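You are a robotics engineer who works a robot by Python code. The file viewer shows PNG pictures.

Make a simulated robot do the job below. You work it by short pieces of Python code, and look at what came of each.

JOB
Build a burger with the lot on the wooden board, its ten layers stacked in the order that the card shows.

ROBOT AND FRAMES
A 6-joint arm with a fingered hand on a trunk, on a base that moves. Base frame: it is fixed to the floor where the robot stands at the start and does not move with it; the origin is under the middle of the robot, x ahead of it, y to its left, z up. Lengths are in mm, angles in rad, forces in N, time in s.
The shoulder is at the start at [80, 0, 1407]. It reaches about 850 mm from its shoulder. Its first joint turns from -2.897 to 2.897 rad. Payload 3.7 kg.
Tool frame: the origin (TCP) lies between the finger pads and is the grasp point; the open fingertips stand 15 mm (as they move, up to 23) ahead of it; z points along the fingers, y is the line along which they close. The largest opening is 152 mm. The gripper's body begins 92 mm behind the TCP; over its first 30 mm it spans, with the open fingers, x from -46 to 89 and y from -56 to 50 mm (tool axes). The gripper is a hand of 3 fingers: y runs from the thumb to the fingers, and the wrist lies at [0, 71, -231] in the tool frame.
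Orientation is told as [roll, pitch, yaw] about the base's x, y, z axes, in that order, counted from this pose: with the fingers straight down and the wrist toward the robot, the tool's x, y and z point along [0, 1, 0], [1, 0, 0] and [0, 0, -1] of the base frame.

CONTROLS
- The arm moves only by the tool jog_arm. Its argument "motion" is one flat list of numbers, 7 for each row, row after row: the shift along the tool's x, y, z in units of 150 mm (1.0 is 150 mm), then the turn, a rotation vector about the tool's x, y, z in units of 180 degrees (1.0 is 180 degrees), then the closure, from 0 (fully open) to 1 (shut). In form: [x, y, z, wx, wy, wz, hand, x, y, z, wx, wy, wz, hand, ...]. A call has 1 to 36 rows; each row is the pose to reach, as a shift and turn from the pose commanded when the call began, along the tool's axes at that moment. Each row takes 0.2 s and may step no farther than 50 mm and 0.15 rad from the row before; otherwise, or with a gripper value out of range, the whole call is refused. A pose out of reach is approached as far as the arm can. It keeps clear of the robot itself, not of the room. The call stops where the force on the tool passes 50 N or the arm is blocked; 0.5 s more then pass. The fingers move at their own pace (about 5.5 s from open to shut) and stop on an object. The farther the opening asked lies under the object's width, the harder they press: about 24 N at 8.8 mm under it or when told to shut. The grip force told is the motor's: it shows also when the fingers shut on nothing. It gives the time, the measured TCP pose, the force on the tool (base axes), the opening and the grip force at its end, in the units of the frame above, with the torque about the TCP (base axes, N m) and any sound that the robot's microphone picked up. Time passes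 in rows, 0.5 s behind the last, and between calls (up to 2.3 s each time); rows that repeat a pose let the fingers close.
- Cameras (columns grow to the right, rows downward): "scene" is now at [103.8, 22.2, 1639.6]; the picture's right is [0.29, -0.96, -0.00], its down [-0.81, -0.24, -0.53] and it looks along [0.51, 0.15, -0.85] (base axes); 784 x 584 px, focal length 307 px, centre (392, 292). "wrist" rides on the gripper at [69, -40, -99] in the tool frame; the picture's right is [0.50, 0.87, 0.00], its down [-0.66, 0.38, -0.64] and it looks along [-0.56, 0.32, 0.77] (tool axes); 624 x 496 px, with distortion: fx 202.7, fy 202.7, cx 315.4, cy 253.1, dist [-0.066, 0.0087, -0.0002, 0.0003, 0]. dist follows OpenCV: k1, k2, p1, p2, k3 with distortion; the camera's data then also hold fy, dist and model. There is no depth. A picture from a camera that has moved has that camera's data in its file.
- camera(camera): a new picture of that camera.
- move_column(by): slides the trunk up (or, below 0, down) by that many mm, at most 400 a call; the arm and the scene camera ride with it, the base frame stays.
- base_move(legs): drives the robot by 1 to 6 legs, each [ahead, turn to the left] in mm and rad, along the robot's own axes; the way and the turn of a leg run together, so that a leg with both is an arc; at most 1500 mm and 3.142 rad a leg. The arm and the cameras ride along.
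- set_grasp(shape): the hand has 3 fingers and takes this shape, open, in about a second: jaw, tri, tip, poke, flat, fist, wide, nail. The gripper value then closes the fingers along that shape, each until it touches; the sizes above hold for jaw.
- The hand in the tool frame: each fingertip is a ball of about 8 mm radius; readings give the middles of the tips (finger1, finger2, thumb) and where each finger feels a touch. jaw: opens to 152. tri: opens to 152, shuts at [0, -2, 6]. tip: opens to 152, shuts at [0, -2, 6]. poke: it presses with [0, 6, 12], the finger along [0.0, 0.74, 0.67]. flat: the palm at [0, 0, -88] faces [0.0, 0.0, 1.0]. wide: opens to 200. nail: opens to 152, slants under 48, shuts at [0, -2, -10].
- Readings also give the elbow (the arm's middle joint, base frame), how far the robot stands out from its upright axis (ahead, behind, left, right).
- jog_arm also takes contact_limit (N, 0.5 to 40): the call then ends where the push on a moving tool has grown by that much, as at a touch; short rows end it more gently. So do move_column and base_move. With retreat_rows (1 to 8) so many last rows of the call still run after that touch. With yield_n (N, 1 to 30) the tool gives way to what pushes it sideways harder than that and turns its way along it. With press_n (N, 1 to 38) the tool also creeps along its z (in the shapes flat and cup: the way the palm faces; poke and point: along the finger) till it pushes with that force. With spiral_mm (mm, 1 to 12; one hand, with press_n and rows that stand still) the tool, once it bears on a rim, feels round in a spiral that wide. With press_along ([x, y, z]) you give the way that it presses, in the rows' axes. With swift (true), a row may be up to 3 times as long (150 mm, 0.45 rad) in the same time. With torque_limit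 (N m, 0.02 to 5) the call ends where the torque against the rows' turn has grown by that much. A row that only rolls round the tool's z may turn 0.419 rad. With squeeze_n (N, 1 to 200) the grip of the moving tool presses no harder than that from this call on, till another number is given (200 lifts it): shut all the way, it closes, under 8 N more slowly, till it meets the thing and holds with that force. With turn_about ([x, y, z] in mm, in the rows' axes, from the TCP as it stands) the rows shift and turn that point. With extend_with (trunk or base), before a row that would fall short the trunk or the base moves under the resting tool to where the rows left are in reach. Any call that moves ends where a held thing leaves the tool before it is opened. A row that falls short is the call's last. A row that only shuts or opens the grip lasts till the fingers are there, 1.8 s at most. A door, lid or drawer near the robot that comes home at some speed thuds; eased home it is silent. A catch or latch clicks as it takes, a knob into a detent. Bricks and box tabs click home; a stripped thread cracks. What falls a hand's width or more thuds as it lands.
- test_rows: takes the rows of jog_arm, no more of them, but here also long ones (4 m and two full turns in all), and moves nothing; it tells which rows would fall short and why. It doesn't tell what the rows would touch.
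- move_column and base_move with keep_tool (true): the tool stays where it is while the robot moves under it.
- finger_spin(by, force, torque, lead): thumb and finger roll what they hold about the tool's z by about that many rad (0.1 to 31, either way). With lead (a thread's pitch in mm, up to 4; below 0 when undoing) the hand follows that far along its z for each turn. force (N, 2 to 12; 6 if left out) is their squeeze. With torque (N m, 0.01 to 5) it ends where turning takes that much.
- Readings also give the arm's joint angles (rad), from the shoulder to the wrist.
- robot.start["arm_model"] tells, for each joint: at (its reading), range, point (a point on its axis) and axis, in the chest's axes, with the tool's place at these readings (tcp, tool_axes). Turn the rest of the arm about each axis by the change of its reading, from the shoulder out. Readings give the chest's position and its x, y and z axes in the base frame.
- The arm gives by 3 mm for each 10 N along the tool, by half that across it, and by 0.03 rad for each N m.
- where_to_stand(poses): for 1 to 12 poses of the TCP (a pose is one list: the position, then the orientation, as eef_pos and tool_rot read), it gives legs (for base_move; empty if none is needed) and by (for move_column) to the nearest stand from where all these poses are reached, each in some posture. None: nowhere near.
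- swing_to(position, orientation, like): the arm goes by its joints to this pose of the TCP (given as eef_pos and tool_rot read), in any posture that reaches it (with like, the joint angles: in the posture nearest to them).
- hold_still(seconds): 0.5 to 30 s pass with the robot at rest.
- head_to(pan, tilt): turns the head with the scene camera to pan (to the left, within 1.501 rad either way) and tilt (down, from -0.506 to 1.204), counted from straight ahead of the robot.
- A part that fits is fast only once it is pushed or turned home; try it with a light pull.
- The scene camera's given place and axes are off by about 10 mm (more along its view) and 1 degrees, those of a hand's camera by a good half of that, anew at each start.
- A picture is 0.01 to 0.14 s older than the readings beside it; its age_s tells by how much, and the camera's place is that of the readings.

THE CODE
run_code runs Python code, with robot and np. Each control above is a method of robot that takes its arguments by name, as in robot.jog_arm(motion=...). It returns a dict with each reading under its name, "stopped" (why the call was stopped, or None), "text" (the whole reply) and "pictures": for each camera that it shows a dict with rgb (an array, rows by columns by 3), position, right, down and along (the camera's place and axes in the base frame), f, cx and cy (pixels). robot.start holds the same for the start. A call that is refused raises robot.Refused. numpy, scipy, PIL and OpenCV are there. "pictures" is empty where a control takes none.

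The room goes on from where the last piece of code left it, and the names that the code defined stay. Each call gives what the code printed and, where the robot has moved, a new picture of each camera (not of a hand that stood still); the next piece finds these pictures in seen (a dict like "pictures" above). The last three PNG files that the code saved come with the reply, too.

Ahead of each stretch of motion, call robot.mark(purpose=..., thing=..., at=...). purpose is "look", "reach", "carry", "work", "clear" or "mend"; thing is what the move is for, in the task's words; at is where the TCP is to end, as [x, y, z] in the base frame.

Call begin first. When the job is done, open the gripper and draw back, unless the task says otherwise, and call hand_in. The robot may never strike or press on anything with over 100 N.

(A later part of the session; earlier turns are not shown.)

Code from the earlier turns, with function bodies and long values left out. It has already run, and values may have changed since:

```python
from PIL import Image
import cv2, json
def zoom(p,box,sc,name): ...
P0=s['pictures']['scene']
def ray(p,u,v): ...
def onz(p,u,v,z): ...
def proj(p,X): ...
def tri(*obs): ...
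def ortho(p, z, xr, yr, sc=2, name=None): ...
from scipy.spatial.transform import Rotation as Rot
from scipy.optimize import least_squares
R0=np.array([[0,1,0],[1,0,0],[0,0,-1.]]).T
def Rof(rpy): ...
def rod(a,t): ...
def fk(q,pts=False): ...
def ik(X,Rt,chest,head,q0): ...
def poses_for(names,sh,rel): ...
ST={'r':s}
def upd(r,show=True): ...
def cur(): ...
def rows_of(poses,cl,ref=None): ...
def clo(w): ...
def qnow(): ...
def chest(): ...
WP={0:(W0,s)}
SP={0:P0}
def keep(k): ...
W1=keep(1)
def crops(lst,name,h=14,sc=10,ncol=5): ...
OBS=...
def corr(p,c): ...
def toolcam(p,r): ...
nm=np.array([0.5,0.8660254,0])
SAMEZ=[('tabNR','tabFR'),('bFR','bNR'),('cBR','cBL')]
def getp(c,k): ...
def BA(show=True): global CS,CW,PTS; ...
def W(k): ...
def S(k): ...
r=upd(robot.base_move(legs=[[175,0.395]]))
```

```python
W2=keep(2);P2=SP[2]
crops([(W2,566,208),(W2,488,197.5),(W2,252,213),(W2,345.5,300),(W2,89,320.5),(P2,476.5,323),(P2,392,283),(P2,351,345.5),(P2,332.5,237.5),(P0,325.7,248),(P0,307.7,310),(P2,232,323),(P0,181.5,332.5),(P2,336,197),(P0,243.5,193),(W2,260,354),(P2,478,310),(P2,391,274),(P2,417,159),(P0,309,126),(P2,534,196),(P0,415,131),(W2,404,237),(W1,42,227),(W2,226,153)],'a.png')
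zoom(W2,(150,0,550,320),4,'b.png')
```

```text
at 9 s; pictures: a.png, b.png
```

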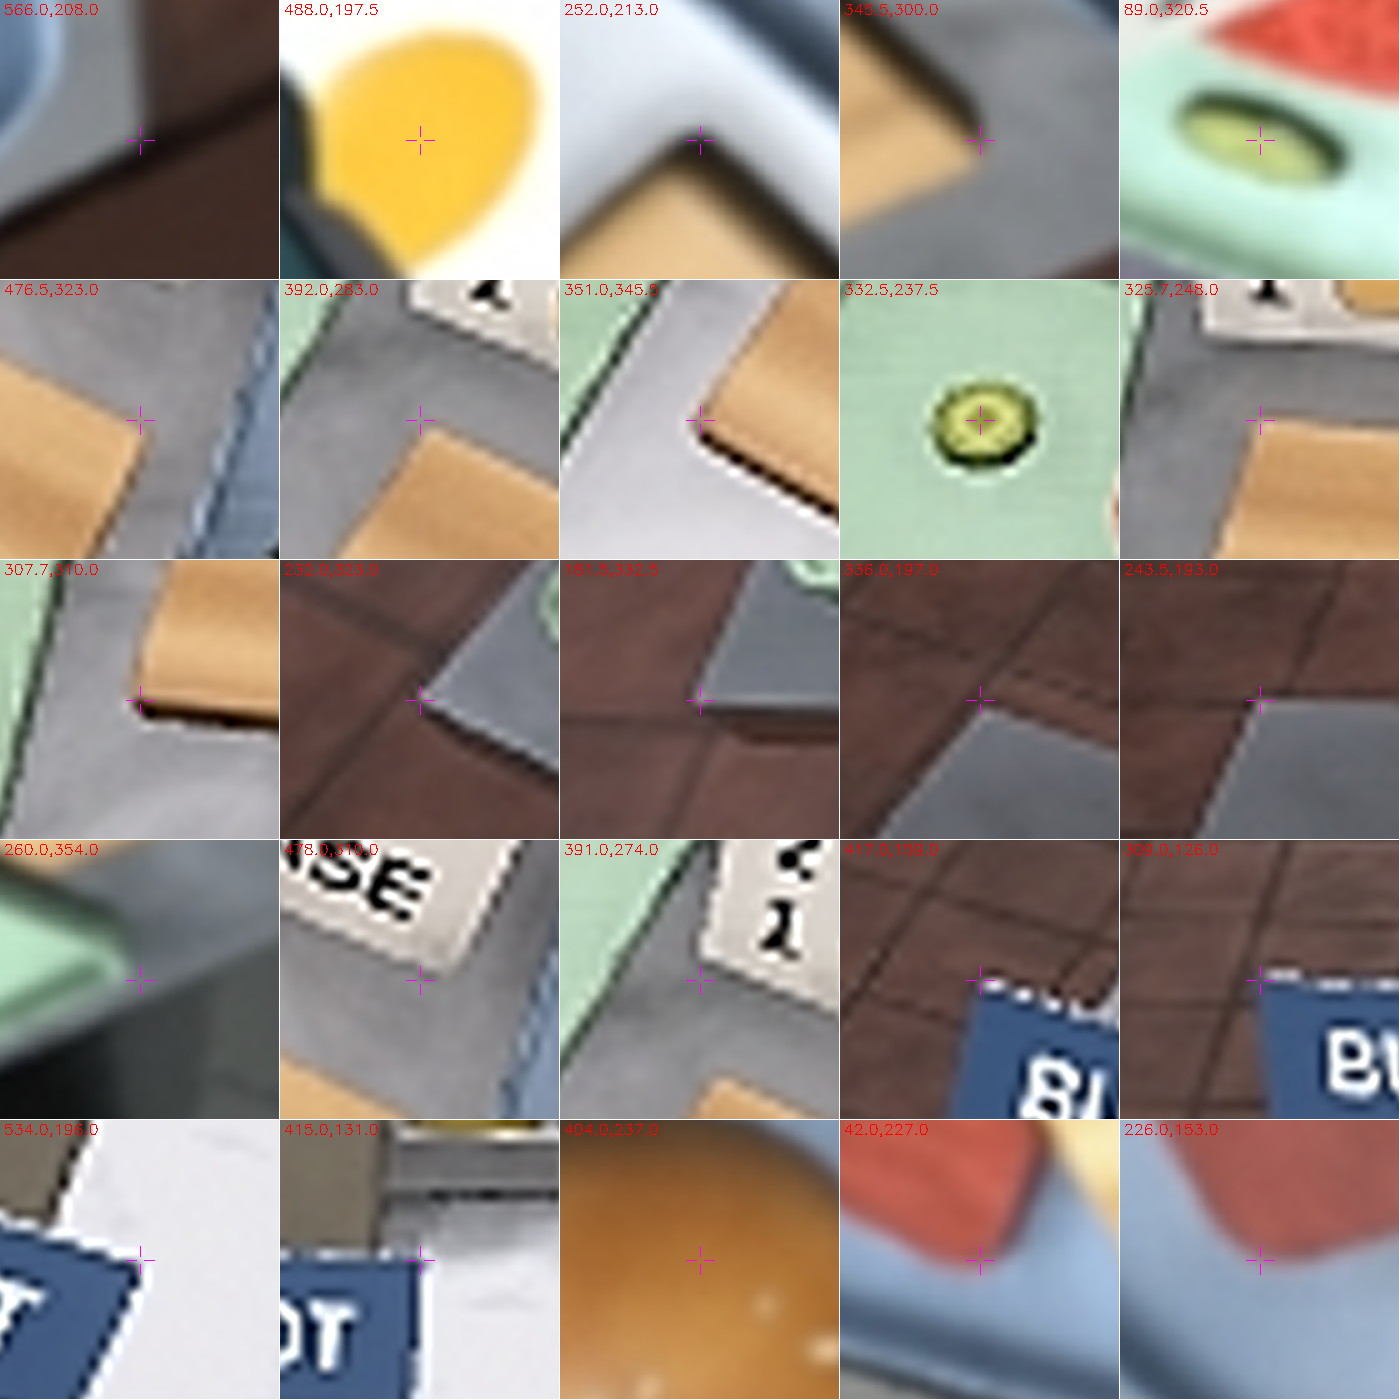

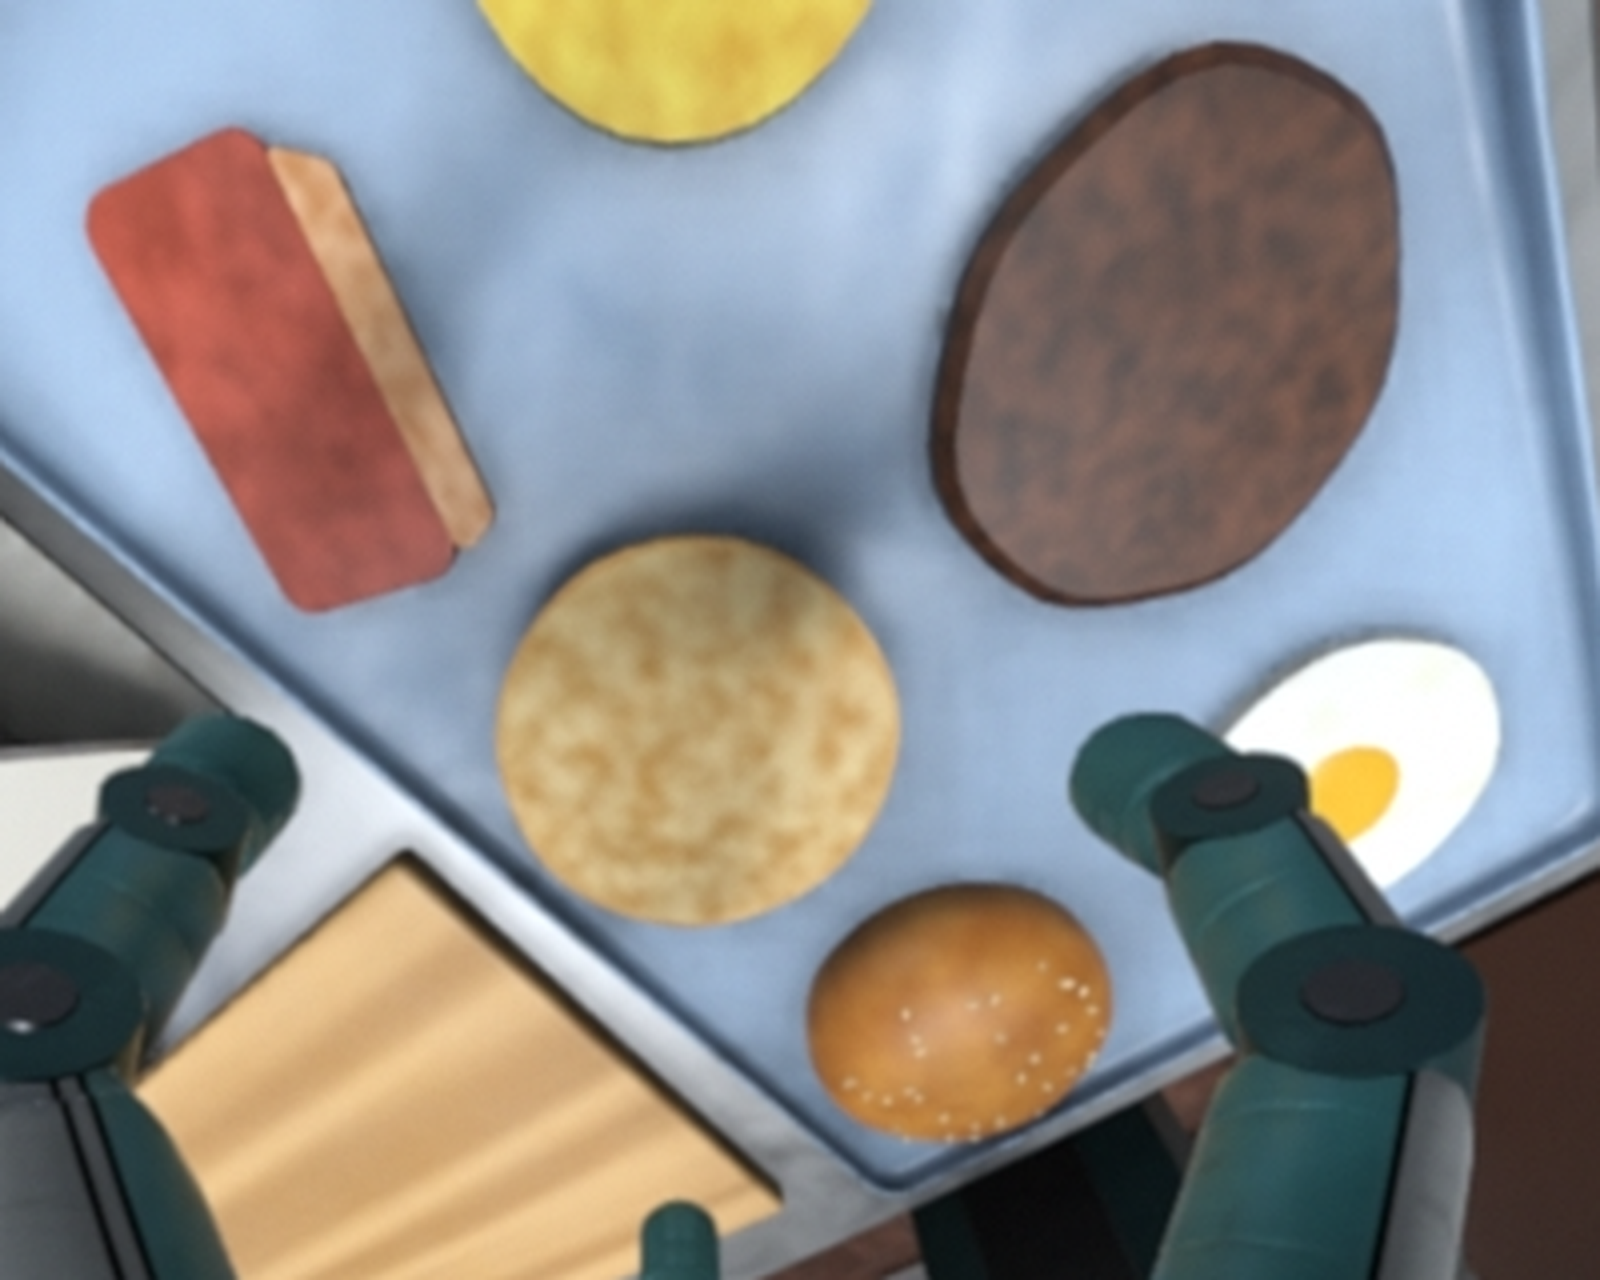

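```python
OBS['tabNR'].append(('w',2,567,207.8));OBS['yolk'].append(('w',2,487.5,198.7))
OBS['bFR']+=[('w',2,250.4,215.6),('s',2,477.3,323.7)];OBS['bNR'].append(('w',2,346,302))
OBS['pick']+=[('w',2,88.6,321.2),('s',2,332.6,237.6)]
OBS['bFL']=[('s',2,392.6,283.5),('s',0,325.2,248.1)];OBS['bNL']=[('s',2,350.6,346),('s',0,307.1,310.2)]
OBS['tabNL']=[('s',2,232,322.7),('s',0,181,333)];OBS['tabFL']=[('s',2,336.2,197.7),('s',0,243.2,193)]
OBS['cBR'].append(('s',2,481.2,309.4));OBS['cBL'].append(('s',2,390.8,272))
OBS['cTL']=[('s',2,416.5,159.3),('s',0,308.5,125.6)];OBS['cTR']=[('s',2,534.2,196.5),('s',0,415.1,130.9)]
OBS['seed'].append(('w',2,416.8,246));OBS['seed2'].append(('w',2,410.6,241.5))
OBS['bFRb']=[('w',2,252.2,212.2),('w',1,96,257.5)];OBS['bNRb']=[('w',2,345.3,298),('w',1,225.8,300)]
SAMEZ+=[('bFR','bFL'),('bFR','bNL'),('tabNR','tabNL'),('tabNR','tabFL'),('tabNR','bFRb'),('tabNR','bNRb')]
BA()
from scipy.ndimage import map_coordinates,gaussian_filter1d
def samp(p,X):
    uv=proj(p,X)-0.5
    return np.stack([map_coordinates(p['rgb'][:,:,c].astype(float),[uv[:,1],uv[:,0]],order=1,cval=np.nan) for c in range(3)],-1)
def circ(p,c,R,z,dr=8,angs=None,feat=None):
    c=np.array(c,float)
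    angs=np.radians(np.arange(0,360,4) if angs is None else angs)
    for it in range(2):
        pts=[]
        for a in angs:
            rr=np.arange(R-dr,R+dr,0.25);X=np.c_[c[0]+rr*np.cos(a),c[1]+rr*np.sin(a),np.full(len(rr),z)]
            v=samp(p,X)
            if np.isnan(v).any():continue
            if feat is not None: v=feat(v)[:,None]
            g=np.linalg.norm(gaussian_filter1d(v,3,axis=0,order=1),axis=1)
            pts.append(X[g.argmax(),:2])
        pts=np.array(pts)
        o=least_squares(lambda x:np.linalg.norm(pts-x[:2],axis=1)-x[2],np.r_[c,R],loss='cauchy',f_scale=0.8)
        c,R=o.x[:2],o.x[2];dr=min(dr,5)
    return o.x.round(1),round(float(np.median(abs(o.fun))),2)
for z in(895,900,905):
    print(z,circ(W(2),(658,47),54,z),circ(W(1),(658,47),54,z,angs=np.arange(-150,110,4)),circ(S(1),(658,47),54,z))
ortho(W(2),882,(440,900),(-200,250),2.5,'a.png');
```

```text
CW [-3.2 -3.2 -4.1] [ 0.21 -0.31  0.2 ] CS [-1.7  7.7  3.2] [-0.74 -0.08 -0.01] rms 0.61
tabNR [ 478.  -229.4  878.2] [0.4 0.5 4.4] [0.3 0.  0.  0.2 0.4 0.3]
yolk [ 555.2 -115.8  890.7] [0.5 0.5 4.4] [-0.1  1.1  0.3 -0.6 -0.4 -0.3 -2.5  1.3]
bFR [668.3 142.2 889.2] [0.7 0.9 4.4] [ 0.3 -0.   0.6  0.5 -0.7 -0.1  0.1  0.6]
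bNR [453.7 105.9 889. ] [1.  1.  4.4] [-0.2  0.4 -0.1 -0.1  0.3 -0.1]
cBR [717.5 158.8 880.2] [1.4 1.5 4.6] [-0.1 -0.1  0.  -0.3 -0.4  0.4]
cBL [657.9 432.7 880.1] [1.5 2.  4.6] [ 0.1  0.1 -0.  -0.   0.2 -0.2]
pick [641.1 662.2 880.6] [1.4 2.8 4.8] [ 0.1  0.1 -0.1  0.4 -0.3  0.   0.2  0.2]
seed [543.9 -25.3 910.2] [0.5 0.4 4.4] [-0.  -0.2 -0.  -0.6  0.5 -0.7]
seed2 [553.5 -19.7 909.2] [0.5 0.4 4.4] [-0.  -0.2  0.  -0.2  0.4 -0.4]
tabFR [1004.2  -98.2  878.3] [3.5 1.1 4.4] [-0.  -0.2  0.1 -0.2]
led [-102.2 -194.8  213.5] [15.3  2.3 21.6] [-0. -0. -0. -0.]
bFL [624.2 399.1 889.2] [1.8 1.8 4.4] [-0.1 -0.   0.1  0. ]
bNL [408.6 360.2 889.2] [1.6 1.9 4.4] [ 0.   0.1 -0.  -0.1]
tabNL [253.8 658.  878.2] [2.  3.1 4.4] [-0.   0.3 -0.1 -0.3]
tabFL [781.2 787.3 878.2] [3.1 3.4 4.4] [ 0.   0.1 -0.1 -0.1]
cTL [ 789.2  460.8 1173.9] [13.7  9.6 11.6] [ 0.3  0.1 -0.3 -0. ]
cTR [ 857.9  189.9 1167. ] [15.5  3.6 11.8] [-0.1 -0.   0.1 -0. ]
bFRb [667.3 142.8 878.3] [0.7 0.9 4.4] [-0.1 -0.1  0.2 -0. ]
bNRb [453.4 106.9 878.3] [1.1 1.2 4.4] [-0.1 -0.7  0.2  0.5]
[-0.  -0.8 -0.   0.8 -0.  -0.   0.   0.  -0.4 -0.1  0.3  0.  -0.   0.
  0.   0.  -0.2 -0.2 -0.8 -0.8 -1.   0.3 -0.4  0.3 -0.2  0.8  0.3 -0.8
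 -0.1 -0. ]
895 (array([655.6,  47.1,  54.1]), 0.26) (array([660.7,  53.7,  54. ]), 0.27) (array([660.8,  46.2,  53.2]), 0.47)
900 (array([657.5,  46.3,  52.9]), 0.25) (array([657.2,  46.8,  52.7]), 0.28) (array([657. ,  46.1,  52.9]), 0.43)
905 (array([659.4,  45.5,  51.6]), 0.24) (array([653.5,  40.6,  51.9]), 0.23) (array([653.2,  45.9,  52.5]), 0.47)
at 9 s; pictures: a.png
```

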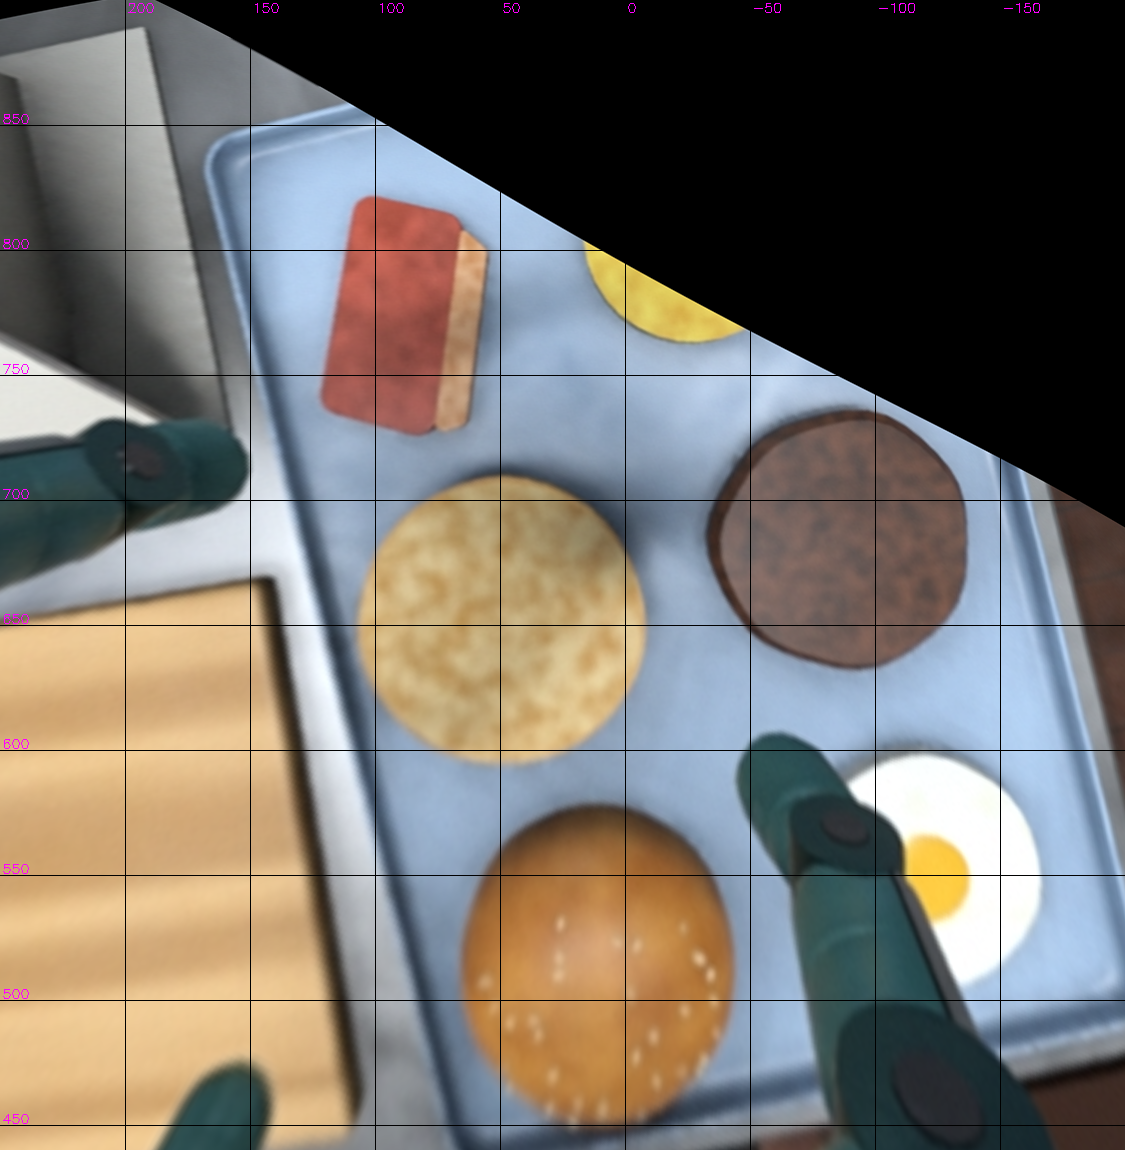

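```python
def overlay(p,r,name,box=(140,120,500,400),sc=4,extra=()):
    im=np.array(Image.fromarray(p['rgb']).crop(box).resize(((box[2]-box[0])*sc,(box[3]-box[1])*sc),Image.BICUBIC))
    X0,R=np.array(r['eef_pos']),Rof(r['tool_rot'])
    cs=[]
    for t in r['fingertips']:
        c=X0+R@np.array(t);d=c-p['position'];d/=np.linalg.norm(d);a=np.cross(d,[0,0,1]);a/=np.linalg.norm(a);b=np.cross(d,a)
        th=np.linspace(0,2*np.pi,40)[:,None];cs.append(c+8*(np.cos(th)*a+np.sin(th)*b))
    for C in cs+list(extra):
        uv=(proj(p,C)-box[:2])*sc
        cv2.polylines(im,[uv.round().astype(np.int32)],False,(255,0,255),1)
    Image.fromarray(im).save(name)
def ring(c,R,z):
    th=np.linspace(0,2*np.pi,60);return np.c_[c[0]+R*np.cos(th),c[1]+R*np.sin(th),np.full(60,z)]
overlay(W(2),WP[2][1],'a.png');overlay(W(0),WP[0][1],'b.png')
def path(way,yaw=None,vmax=36,acc=9,rad=25,yawspan=(0,1)):
    """poses from the present pose through way points, corners rounded, eased speed (mm per row)"""
    X0,Rc=cur();pts=[X0]+[np.array(w,float) for w in way];D=[pts[0]]
    for i in range(1,len(pts)-1):
        a,b,c=pts[i-1:i+2];la,lc=np.linalg.norm(b-a),np.linalg.norm(c-b)
        ra=min(rad,la*(0.6 if i==1 else 0.5));rc=min(rad,lc*(0.6 if i==len(pts)-2 else 0.5))
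        p0=b+(a-b)*ra/la;p2=b+(c-b)*rc/lc
        D+=[(1-t)**2*p0+2*t*(1-t)*b+t*t*p2 for t in np.linspace(0,1,12)]
    D.append(pts[-1]);D=np.array(D);sl=np.r_[0,np.cumsum(np.linalg.norm(np.diff(D,axis=0),axis=1))];L=sl[-1]
    y0=ST['r']['tool_rot'][2];dy=0 if yaw is None else (yaw-y0+np.pi)%(2*np.pi)-np.pi
    n=1
    while True:
        v=np.minimum(vmax,acc*np.minimum(np.arange(1,n+1),np.arange(n,0,-1)))
        if v.sum()>=L and abs(dy)*v.max()/v.sum()/(yawspan[1]-yawspan[0])<0.135:break
        n+=1
    u=np.cumsum(v)/v.sum()
    return [(np.array([np.interp(t*L,sl,D[:,k]) for k in range(3)]),Rof([0,0,y0+dy*np.clip((t-yawspan[0])/(yawspan[1]-yawspan[0]),0,1)])) for t in u]
def go(way,c,yaw=None,test=True,pk={},show=True,**kw):
    m=rows_of(path(way,yaw,**pk),c)
    if test:
        tt=robot.test_rows(motion=m)['text']
        if not tt.startswith('every'): raise RuntimeError(tt)
    return upd(robot.jog_arm(motion=m,**kw),show)
def grip(c,n=1,**kw): return upd(robot.jog_arm(motion=[0,0,0,0,0,0,float(c)]*n,**kw))
```

```text
at 9 s; pictures: a.png, b.png
```

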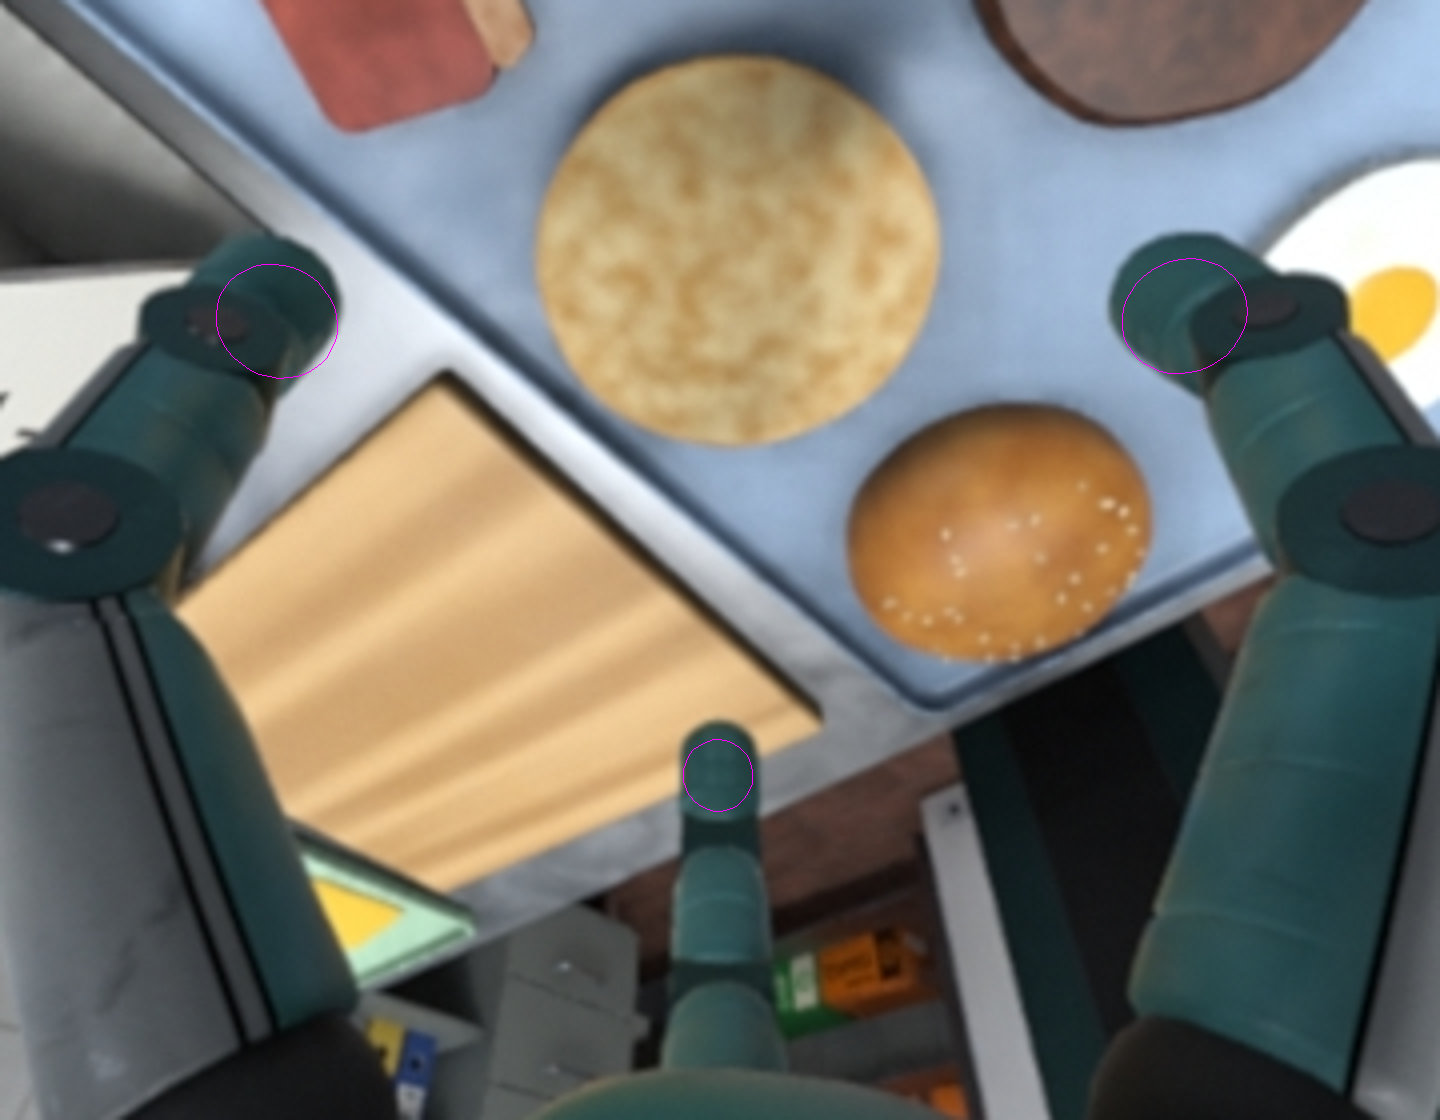

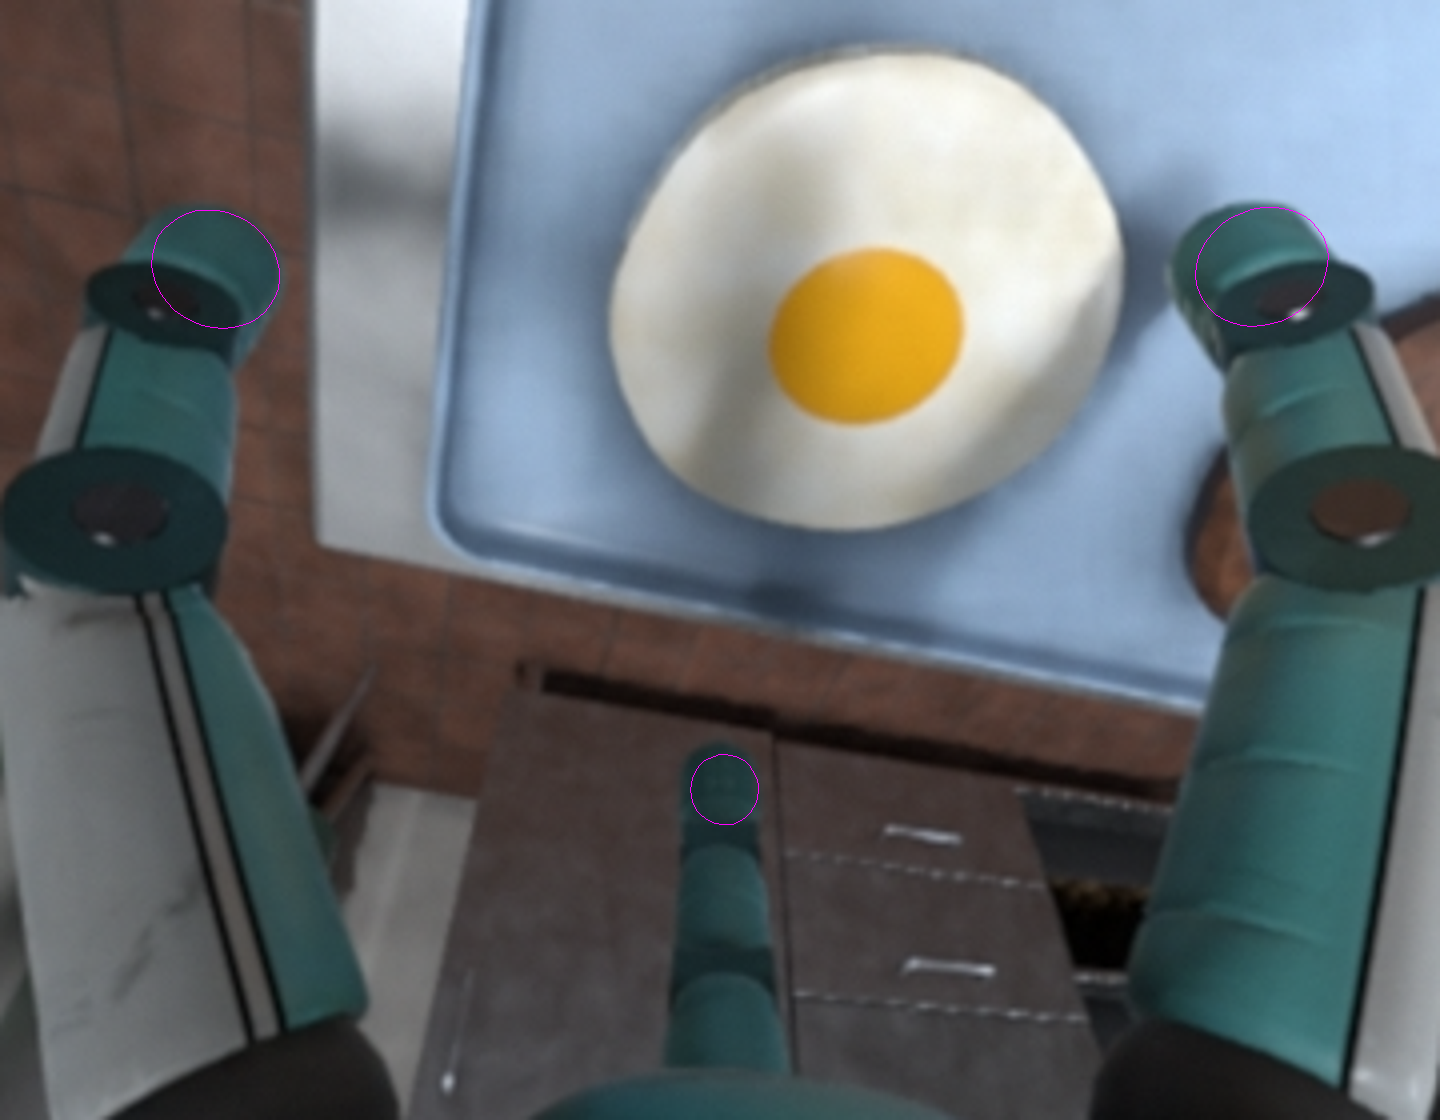

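```python
robot.mark(purpose='reach',thing='bun base',at=[657.3,46.3,899])
r=go([[657.3,46.3,940],[657.3,46.3,899]],clo(120),yaw=-2.09,pk=dict(vmax=24,acc=6,yawspan=(0,0.7)))
```

```text
{'t': 10.6, 'stopped': None, 'eef_pos': [659.0, 46.3, 899.7], 'tool_rot': [0.001, 0.0, -2.088], 'ft_force': [0.8, -0.5, 3.0], 'torque': [-0.04, 0.15, -0.01], 'width': 117.1, 'grip_force': 0.1, 'fingertips': [[58.6, 34.0, 6.6], [-58.8, 34.6, 5.8], [-0.2, -68.3, 6.5]], 'joint angles': [0.602, 0.276, 0.0, 1.588, 0.658, -1.602, 1.995], 'chest position': [169.8, 35.8, 1407.1]}
   ['touch: [[63.0, 36.0, 15.5], [-62.9, 36.6, 14.3], -]', "joints allow a turn about the tool's z of: [0.873, -0.698]"]
at 11 s; pictures: scene, wrist
```

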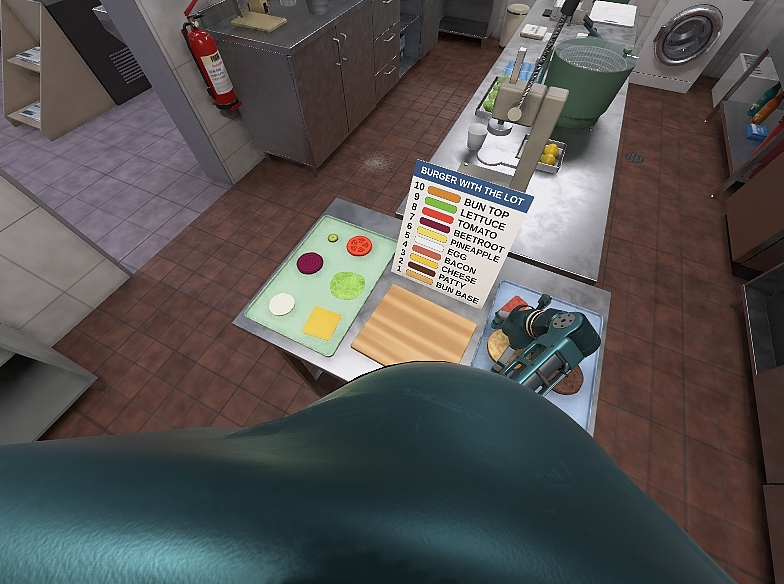

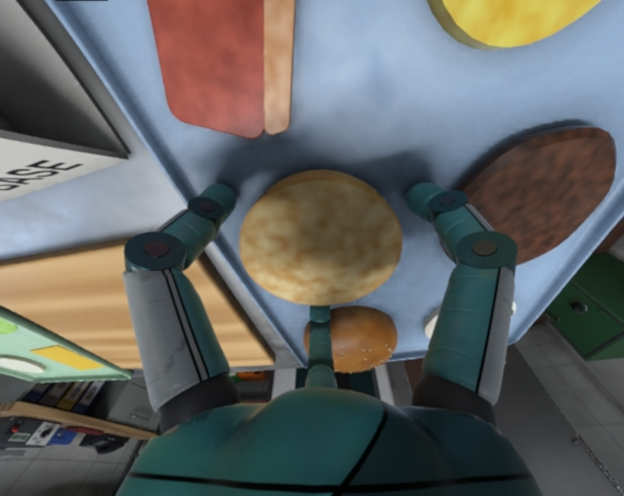

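```python
keep(3)
r=upd(robot.jog_arm(motion=[0,0,-2.5/150,0,0,0,clo(112)]+[0,0,-2.5/150,0,0,0,clo(85)],squeeze_n=6))
```

```text
{'t': 12.2, 'stopped': None, 'eef_pos': [659.0, 48.3, 900.4], 'tool_rot': [-0.001, 0.0, -2.088], 'ft_force': [0.1, 0.1, 0.2], 'torque': [0.0, 0.02, -0.02], 'width': 98.2, 'grip_force': 6.0, 'fingertips': [[47.8, 28.6, 6.7], [-48.5, 27.5, 6.6], [0.2, -57.8, 6.0]], 'joint angles': [0.602, 0.276, 0.0, 1.593, 0.658, -1.606, 1.998], 'chest position': [170.1, 35.7, 1407.0]}
   ['touch: [[42.1, 25.3, 5.5], [-44.0, 24.8, 6.4], [-1.1, -52.1, 4.4]]', "joints allow a turn about the tool's z of: [0.873, -0.698]"]
at 12 s; pictures: scene, wrist
```

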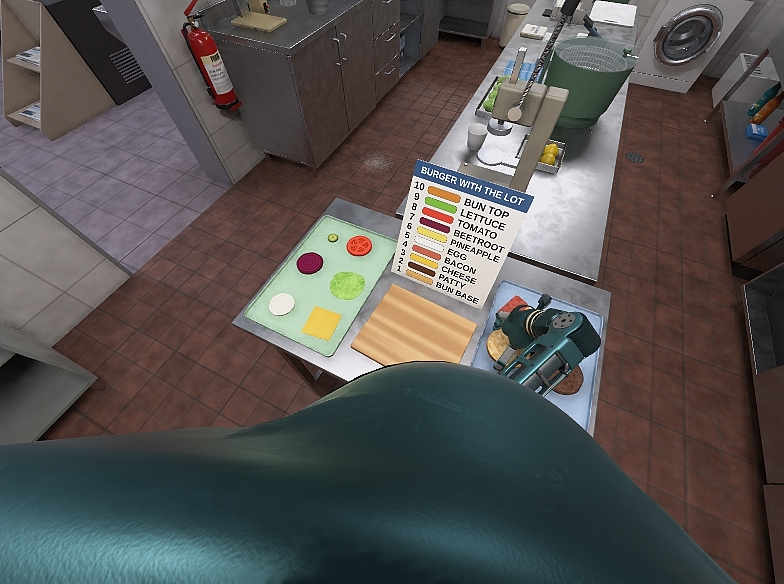

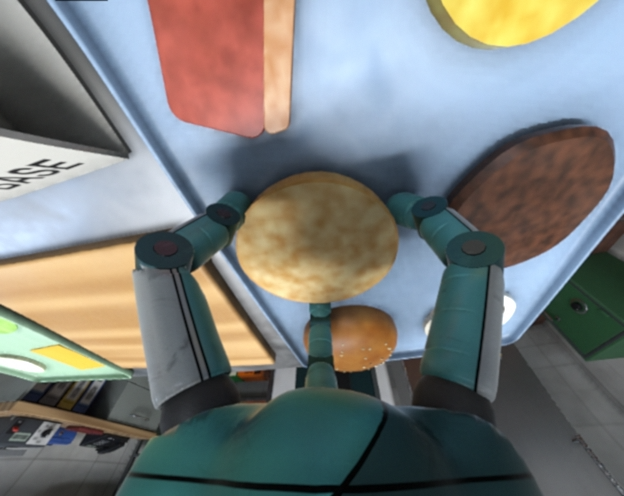

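```python
keep(4)
TCs=[toolcam(*WP[k]) for k in WP]
print(np.array([t['position'] for t in TCs]).round(1))
CPOS=np.array([69.3,-40,-99.3])
a_=np.radians(40);d_=np.array([np.cos(-np.pi/6),np.sin(-np.pi/6),0])
al=-np.sin(a_)*d_+np.array([0,0,np.cos(a_)]);CROT=np.c_[nm,np.cross(al,nm),al]
print(CROT.T.round(4),np.mean([t['along'] for t in TCs],0))
def campose(p):
    Rc=np.c_[p['right'],p['down'],p['along']];U,_,V=np.linalg.svd(Rc);R=U@V@CROT.T
    return p['position']-R@CPOS,R
for k in WP:
    X,R=campose(WP[k][0]);print(k,X.round(1),Rot.from_matrix(R@R0.T).as_euler('xyz').round(4),WP[k][1]['eef_pos'],WP[k][1]['tool_rot'])
def snap():
    p=robot.camera(camera='wrist')['pictures']['wrist'];ST['p']=p;ST['pose']=campose(p);ST['pt']=id(ST['r']);return p
def cur():
    if ST.get('pt')!=id(ST['r']): snap()
    return ST['pose'][0].copy(),ST['pose'][1].copy()
def down(d,c,lim=2.0,step=2.0,**kw):
    n=int(np.ceil(d/step));m=[]
    for i in range(1,n+1): m+=[0,0,d*i/n/150,0,0,0,float(c)]
    r=upd(robot.jog_arm(motion=m,contact_limit=lim,**kw));print('  true',cur()[0].round(1));return r
BC=np.array([540.,252.])
robot.mark(purpose='carry',thing='bun base',at=[540,252,909])
X=cur()[0]
go([[X[0],X[1],945],[*BC,945],[*BC,915]],clo(85),yaw=-2.05)
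WP[5]=(snap(),ST['r'])
down(10,clo(85))
```

```text
[[  67.7  -40.  -100.1]
 [  70.4  -40.  -100.2]
 [  70.4  -40.6  -99.4]
 [  67.9  -39.7  -98.6]
 [  69.7  -36.9 -100.4]]
[[ 0.5     0.866   0.    ]
 [-0.6634  0.383  -0.6428]
 [-0.5567  0.3214  0.766 ]] [-0.55799739  0.32071128  0.76533021]
0 [ 542.1 -144.7  924.2] [-0.0012 -0.0013  0.0004] [542.1, -143.0, 923.3] [0.0, -0.001, 0.001]
1 [ 457.8 -172.4 1006.9] [ 2.0000e-04 -3.0000e-04 -2.9851e+00] [457.7, -171.6, 1005.8] [0.003, 0.0, -2.985]
2 [ 659.9   50.6 1006.3] [-2.000e-04  1.800e-03 -2.587e+00] [658.7, 51.0, 1006.3] [0.0, 0.0, -2.586]
3 [657.6  46.8 899.1] [ 3.0000e-04 -5.0000e-04 -2.0883e+00] [659.0, 46.3, 899.7] [0.001, 0.0, -2.088]
4 [657.6  45.8 901.6] [-2.9000e-03  3.0000e-04 -2.0906e+00] [659.0, 48.3, 900.4] [-0.001, 0.0, -2.088]
{'t': 15.1, 'stopped': None, 'eef_pos': [540.1, 252.2, 914.0], 'tool_rot': [0.003, -0.003, -2.052], 'ft_force': [0.4, -0.6, -0.2], 'torque': [-0.04, 0.03, -0.02], 'width': 93.4, 'grip_force': 5.9, 'fingertips': [[45.7, 26.7, 6.3], [-47.2, 27.3, 5.9], [-0.2, -55.8, 6.4]], 'joint angles': [-0.054, 0.01, 0.0, 1.997, 0.393, -1.428, 2.562], 'chest position': [170.1, 35.9, 1407.0]}
   ['touch: [[40.0, 24.5, 6.1], [-41.3, 22.1, 6.1], [-1.9, -49.8, 3.9]]', "joints allow a turn about the tool's z of: [0.349, -1.047]"]
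{'t': 16.2, 'stopped': "stopped in row 3: the force on the tool changed by as much as was asked; the commanded pose now lies on the row's line, as far along as the tool got", 'eef_pos': [539.5, 252.7, 913.3], 'tool_rot': [0.003, -0.003, -2.052], 'ft_force': [0.9, 0.9, -0.2], 'torque': [0.0, -0.02, 0.01], 'width': 93.0, 'grip_force': 5.8, 'fingertips': [[45.9, 26.3, 7.4], [-47.2, 27.3, 5.9], [-0.2, -55.8, 6.4]], 'joint angles': [-0.054, 0.009, 0.0, 1.991, 0.394, -1.421, 2.559], 'chest position': [170.0, 35.8, 1407.0]}
   ['touch: [[38.9, 25.3, 5.7], [-41.6, 22.8, 6.7], [-1.0, -50.0, 3.9]]', "joints allow a turn about the tool's z of: [0.349, -1.047]", "stopped in row 3: the force on the tool changed by as much as was asked; the commanded pose now lies on the row's line, as far along as the tool got"]
  true [539.2 252.1 912.7]
at 16 s; pictures: scene, wrist
```

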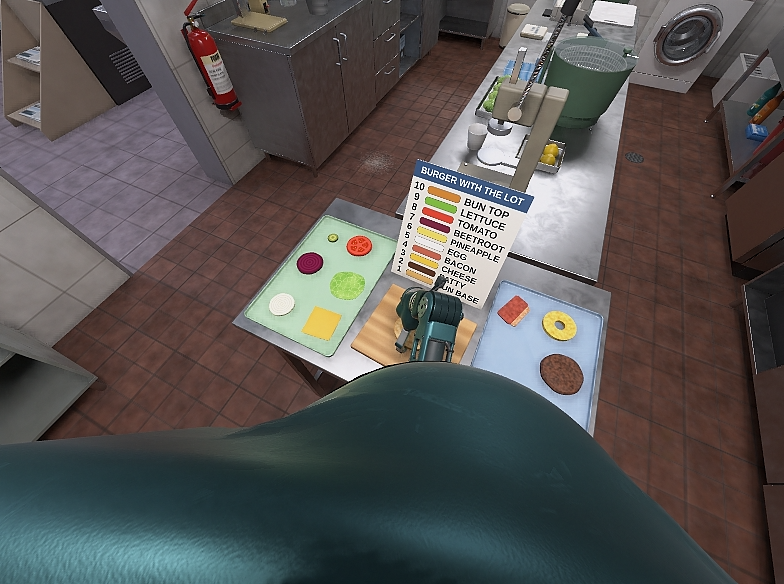

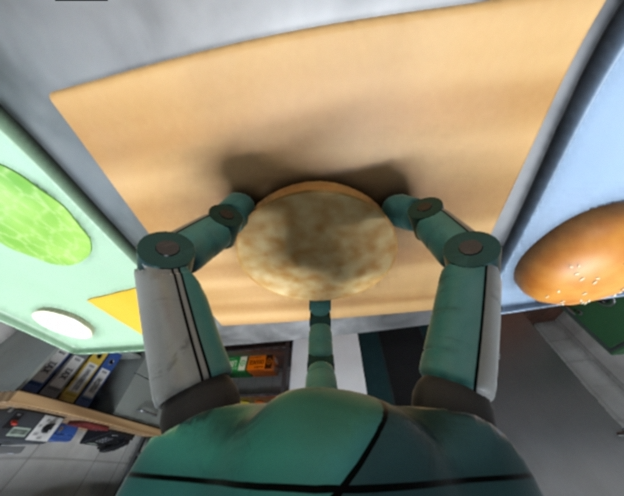

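```python
keep(6)
for k in(3,4,5,6):
    X=campose(WP[k][0])[0]
    print(k,X.round(1),[(round(X[2]+dz,1),circ(W(k),X[:2],52,X[2]+dz,dr=6,angs=np.r_[100:160:3,200:260:3,-30:30:3])) for dz in(-4,-1.5,1)])
ims=[np.array(Image.fromarray(WP[k][0]['rgb']).crop((200,150,440,320)).resize((720,510),Image.BICUBIC)) for k in(3,4,5,6)]
Image.fromarray(np.vstack([np.hstack(ims[:2]),np.hstack(ims[2:])])).save('a.png')
print(tri((W(6),50,94),(S(2),392.6,283.5)))
```

```text
3 [657.6  46.8 899.1] [(np.float64(895.1), (array([653.3,  47.1,  56.3]), 0.2)), (np.float64(897.6), (array([655.5,  47.2,  54.9]), 0.24)), (np.float64(900.1), (array([657.6,  47.2,  53.6]), 0.25))]
4 [657.6  45.8 901.6] [(np.float64(897.6), (array([654.3,  49.1,  54.9]), 0.39)), (np.float64(900.1), (array([656.4,  49.2,  53.6]), 0.41)), (np.float64(902.6), (array([658.5,  49.2,  52.3]), 0.46))]
5 [539.7 251.2 913.6] [(np.float64(909.6), (array([536.6, 250.3,  50. ]), 1.07)), (np.float64(912.1), (array([537.8, 253.8,  49.8]), 0.4)), (np.float64(914.6), (array([539.9, 254.1,  48.6]), 0.54))]
6 [539.2 252.1 912.7] [(np.float64(908.7), (array([535.8, 250.9,  49.9]), 1.18)), (np.float64(911.2), (array([537.1, 254.8,  49.6]), 0.51)), (np.float64(913.7), (array([539.2, 255. ,  48.4]), 0.46))]
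(array([623.9, 398.6, 888.2]), [0.9, 0.9])
at 16 s; pictures: a.png
```

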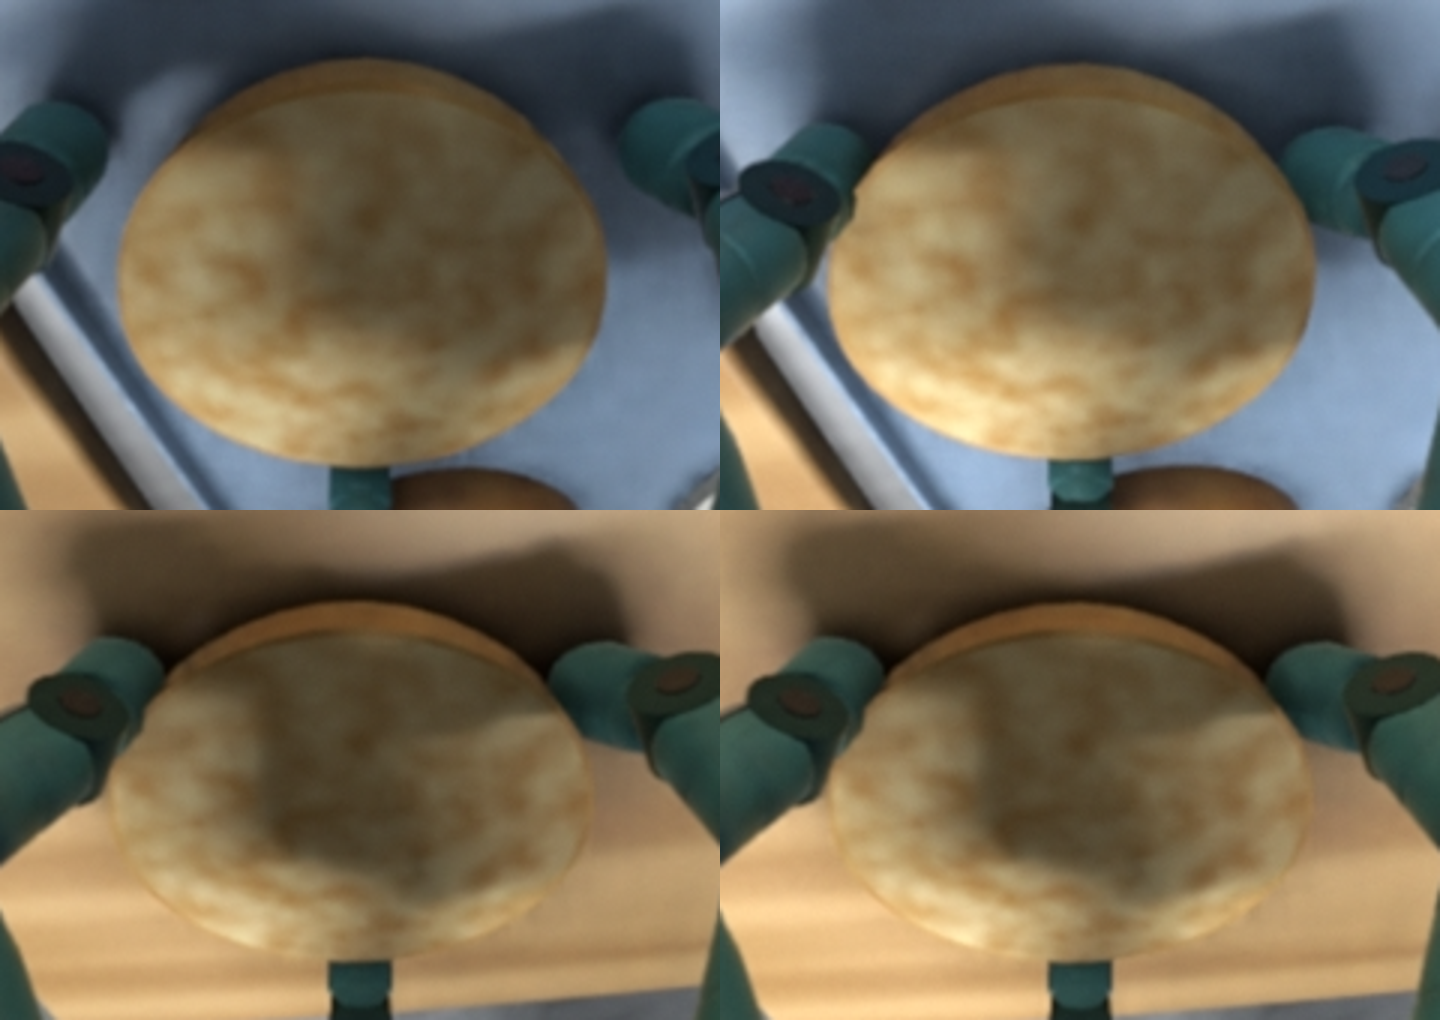

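```python
zoom(W(3),(130,0,624,280),3,'a.png')
zoom(W(6),(0,140,200,380),6,'b.png')
for z in(878,881,884,887,890,893):
    print(z,'pine bottom',circ(W(0),(803,-23),41.5,z,dr=5,angs=np.arange(160,230,3)),'top',circ(W(2),(803,-23),41.5,z,angs=np.arange(100,215,3)),circ(S(6),(803,-23),41.5,z))
o,d=ray(W(3),200+365/3,150+58/3)
for z in(878,881,884):print(z,np.linalg.norm((o+d*(z-o[2])/d[2])[:2]-[657.6,47.2]))
```

```text
878 pine bottom (array([796.5, -22.9,  30. ]), 0.2) top (array([808.1, -27.9,  44.4]), 0.04) (array([810. , -27.9,  44.2]), 0.49)
881 pine bottom (array([807.5, -25.7,  42.5]), 0.09) top (array([807.4, -27.5,  44.1]), 0.02) (array([808.6, -27.5,  44.5]), 0.74)
884 pine bottom (array([800.8, -26.5,  41.5]), 0.13) top (array([806.3, -26.8,  43.3]), 0.04) (array([810.2, -28.3,  42.9]), 0.34)
887 pine bottom (array([796. , -25.4,  41.3]), 0.16) top (array([805.4, -26.3,  42.8]), 0.04) (array([808. , -27.8,  42.7]), 0.32)
890 pine bottom (array([808.6, -25.5,  42.4]), 0.08) top (array([804.4, -25.8,  42.2]), 0.02) (array([805.7, -27.3,  42.5]), 0.36)
893 pine bottom (array([801.2, -26.7,  41. ]), 0.07) top (array([803.6, -25.3,  41.7]), 0.02) (array([803.5, -26.8,  42.3]), 0.34)
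878 47.673119417924696
881 48.596242904152454
884 49.519528882806355
at 16 s; pictures: a.png, b.png
```

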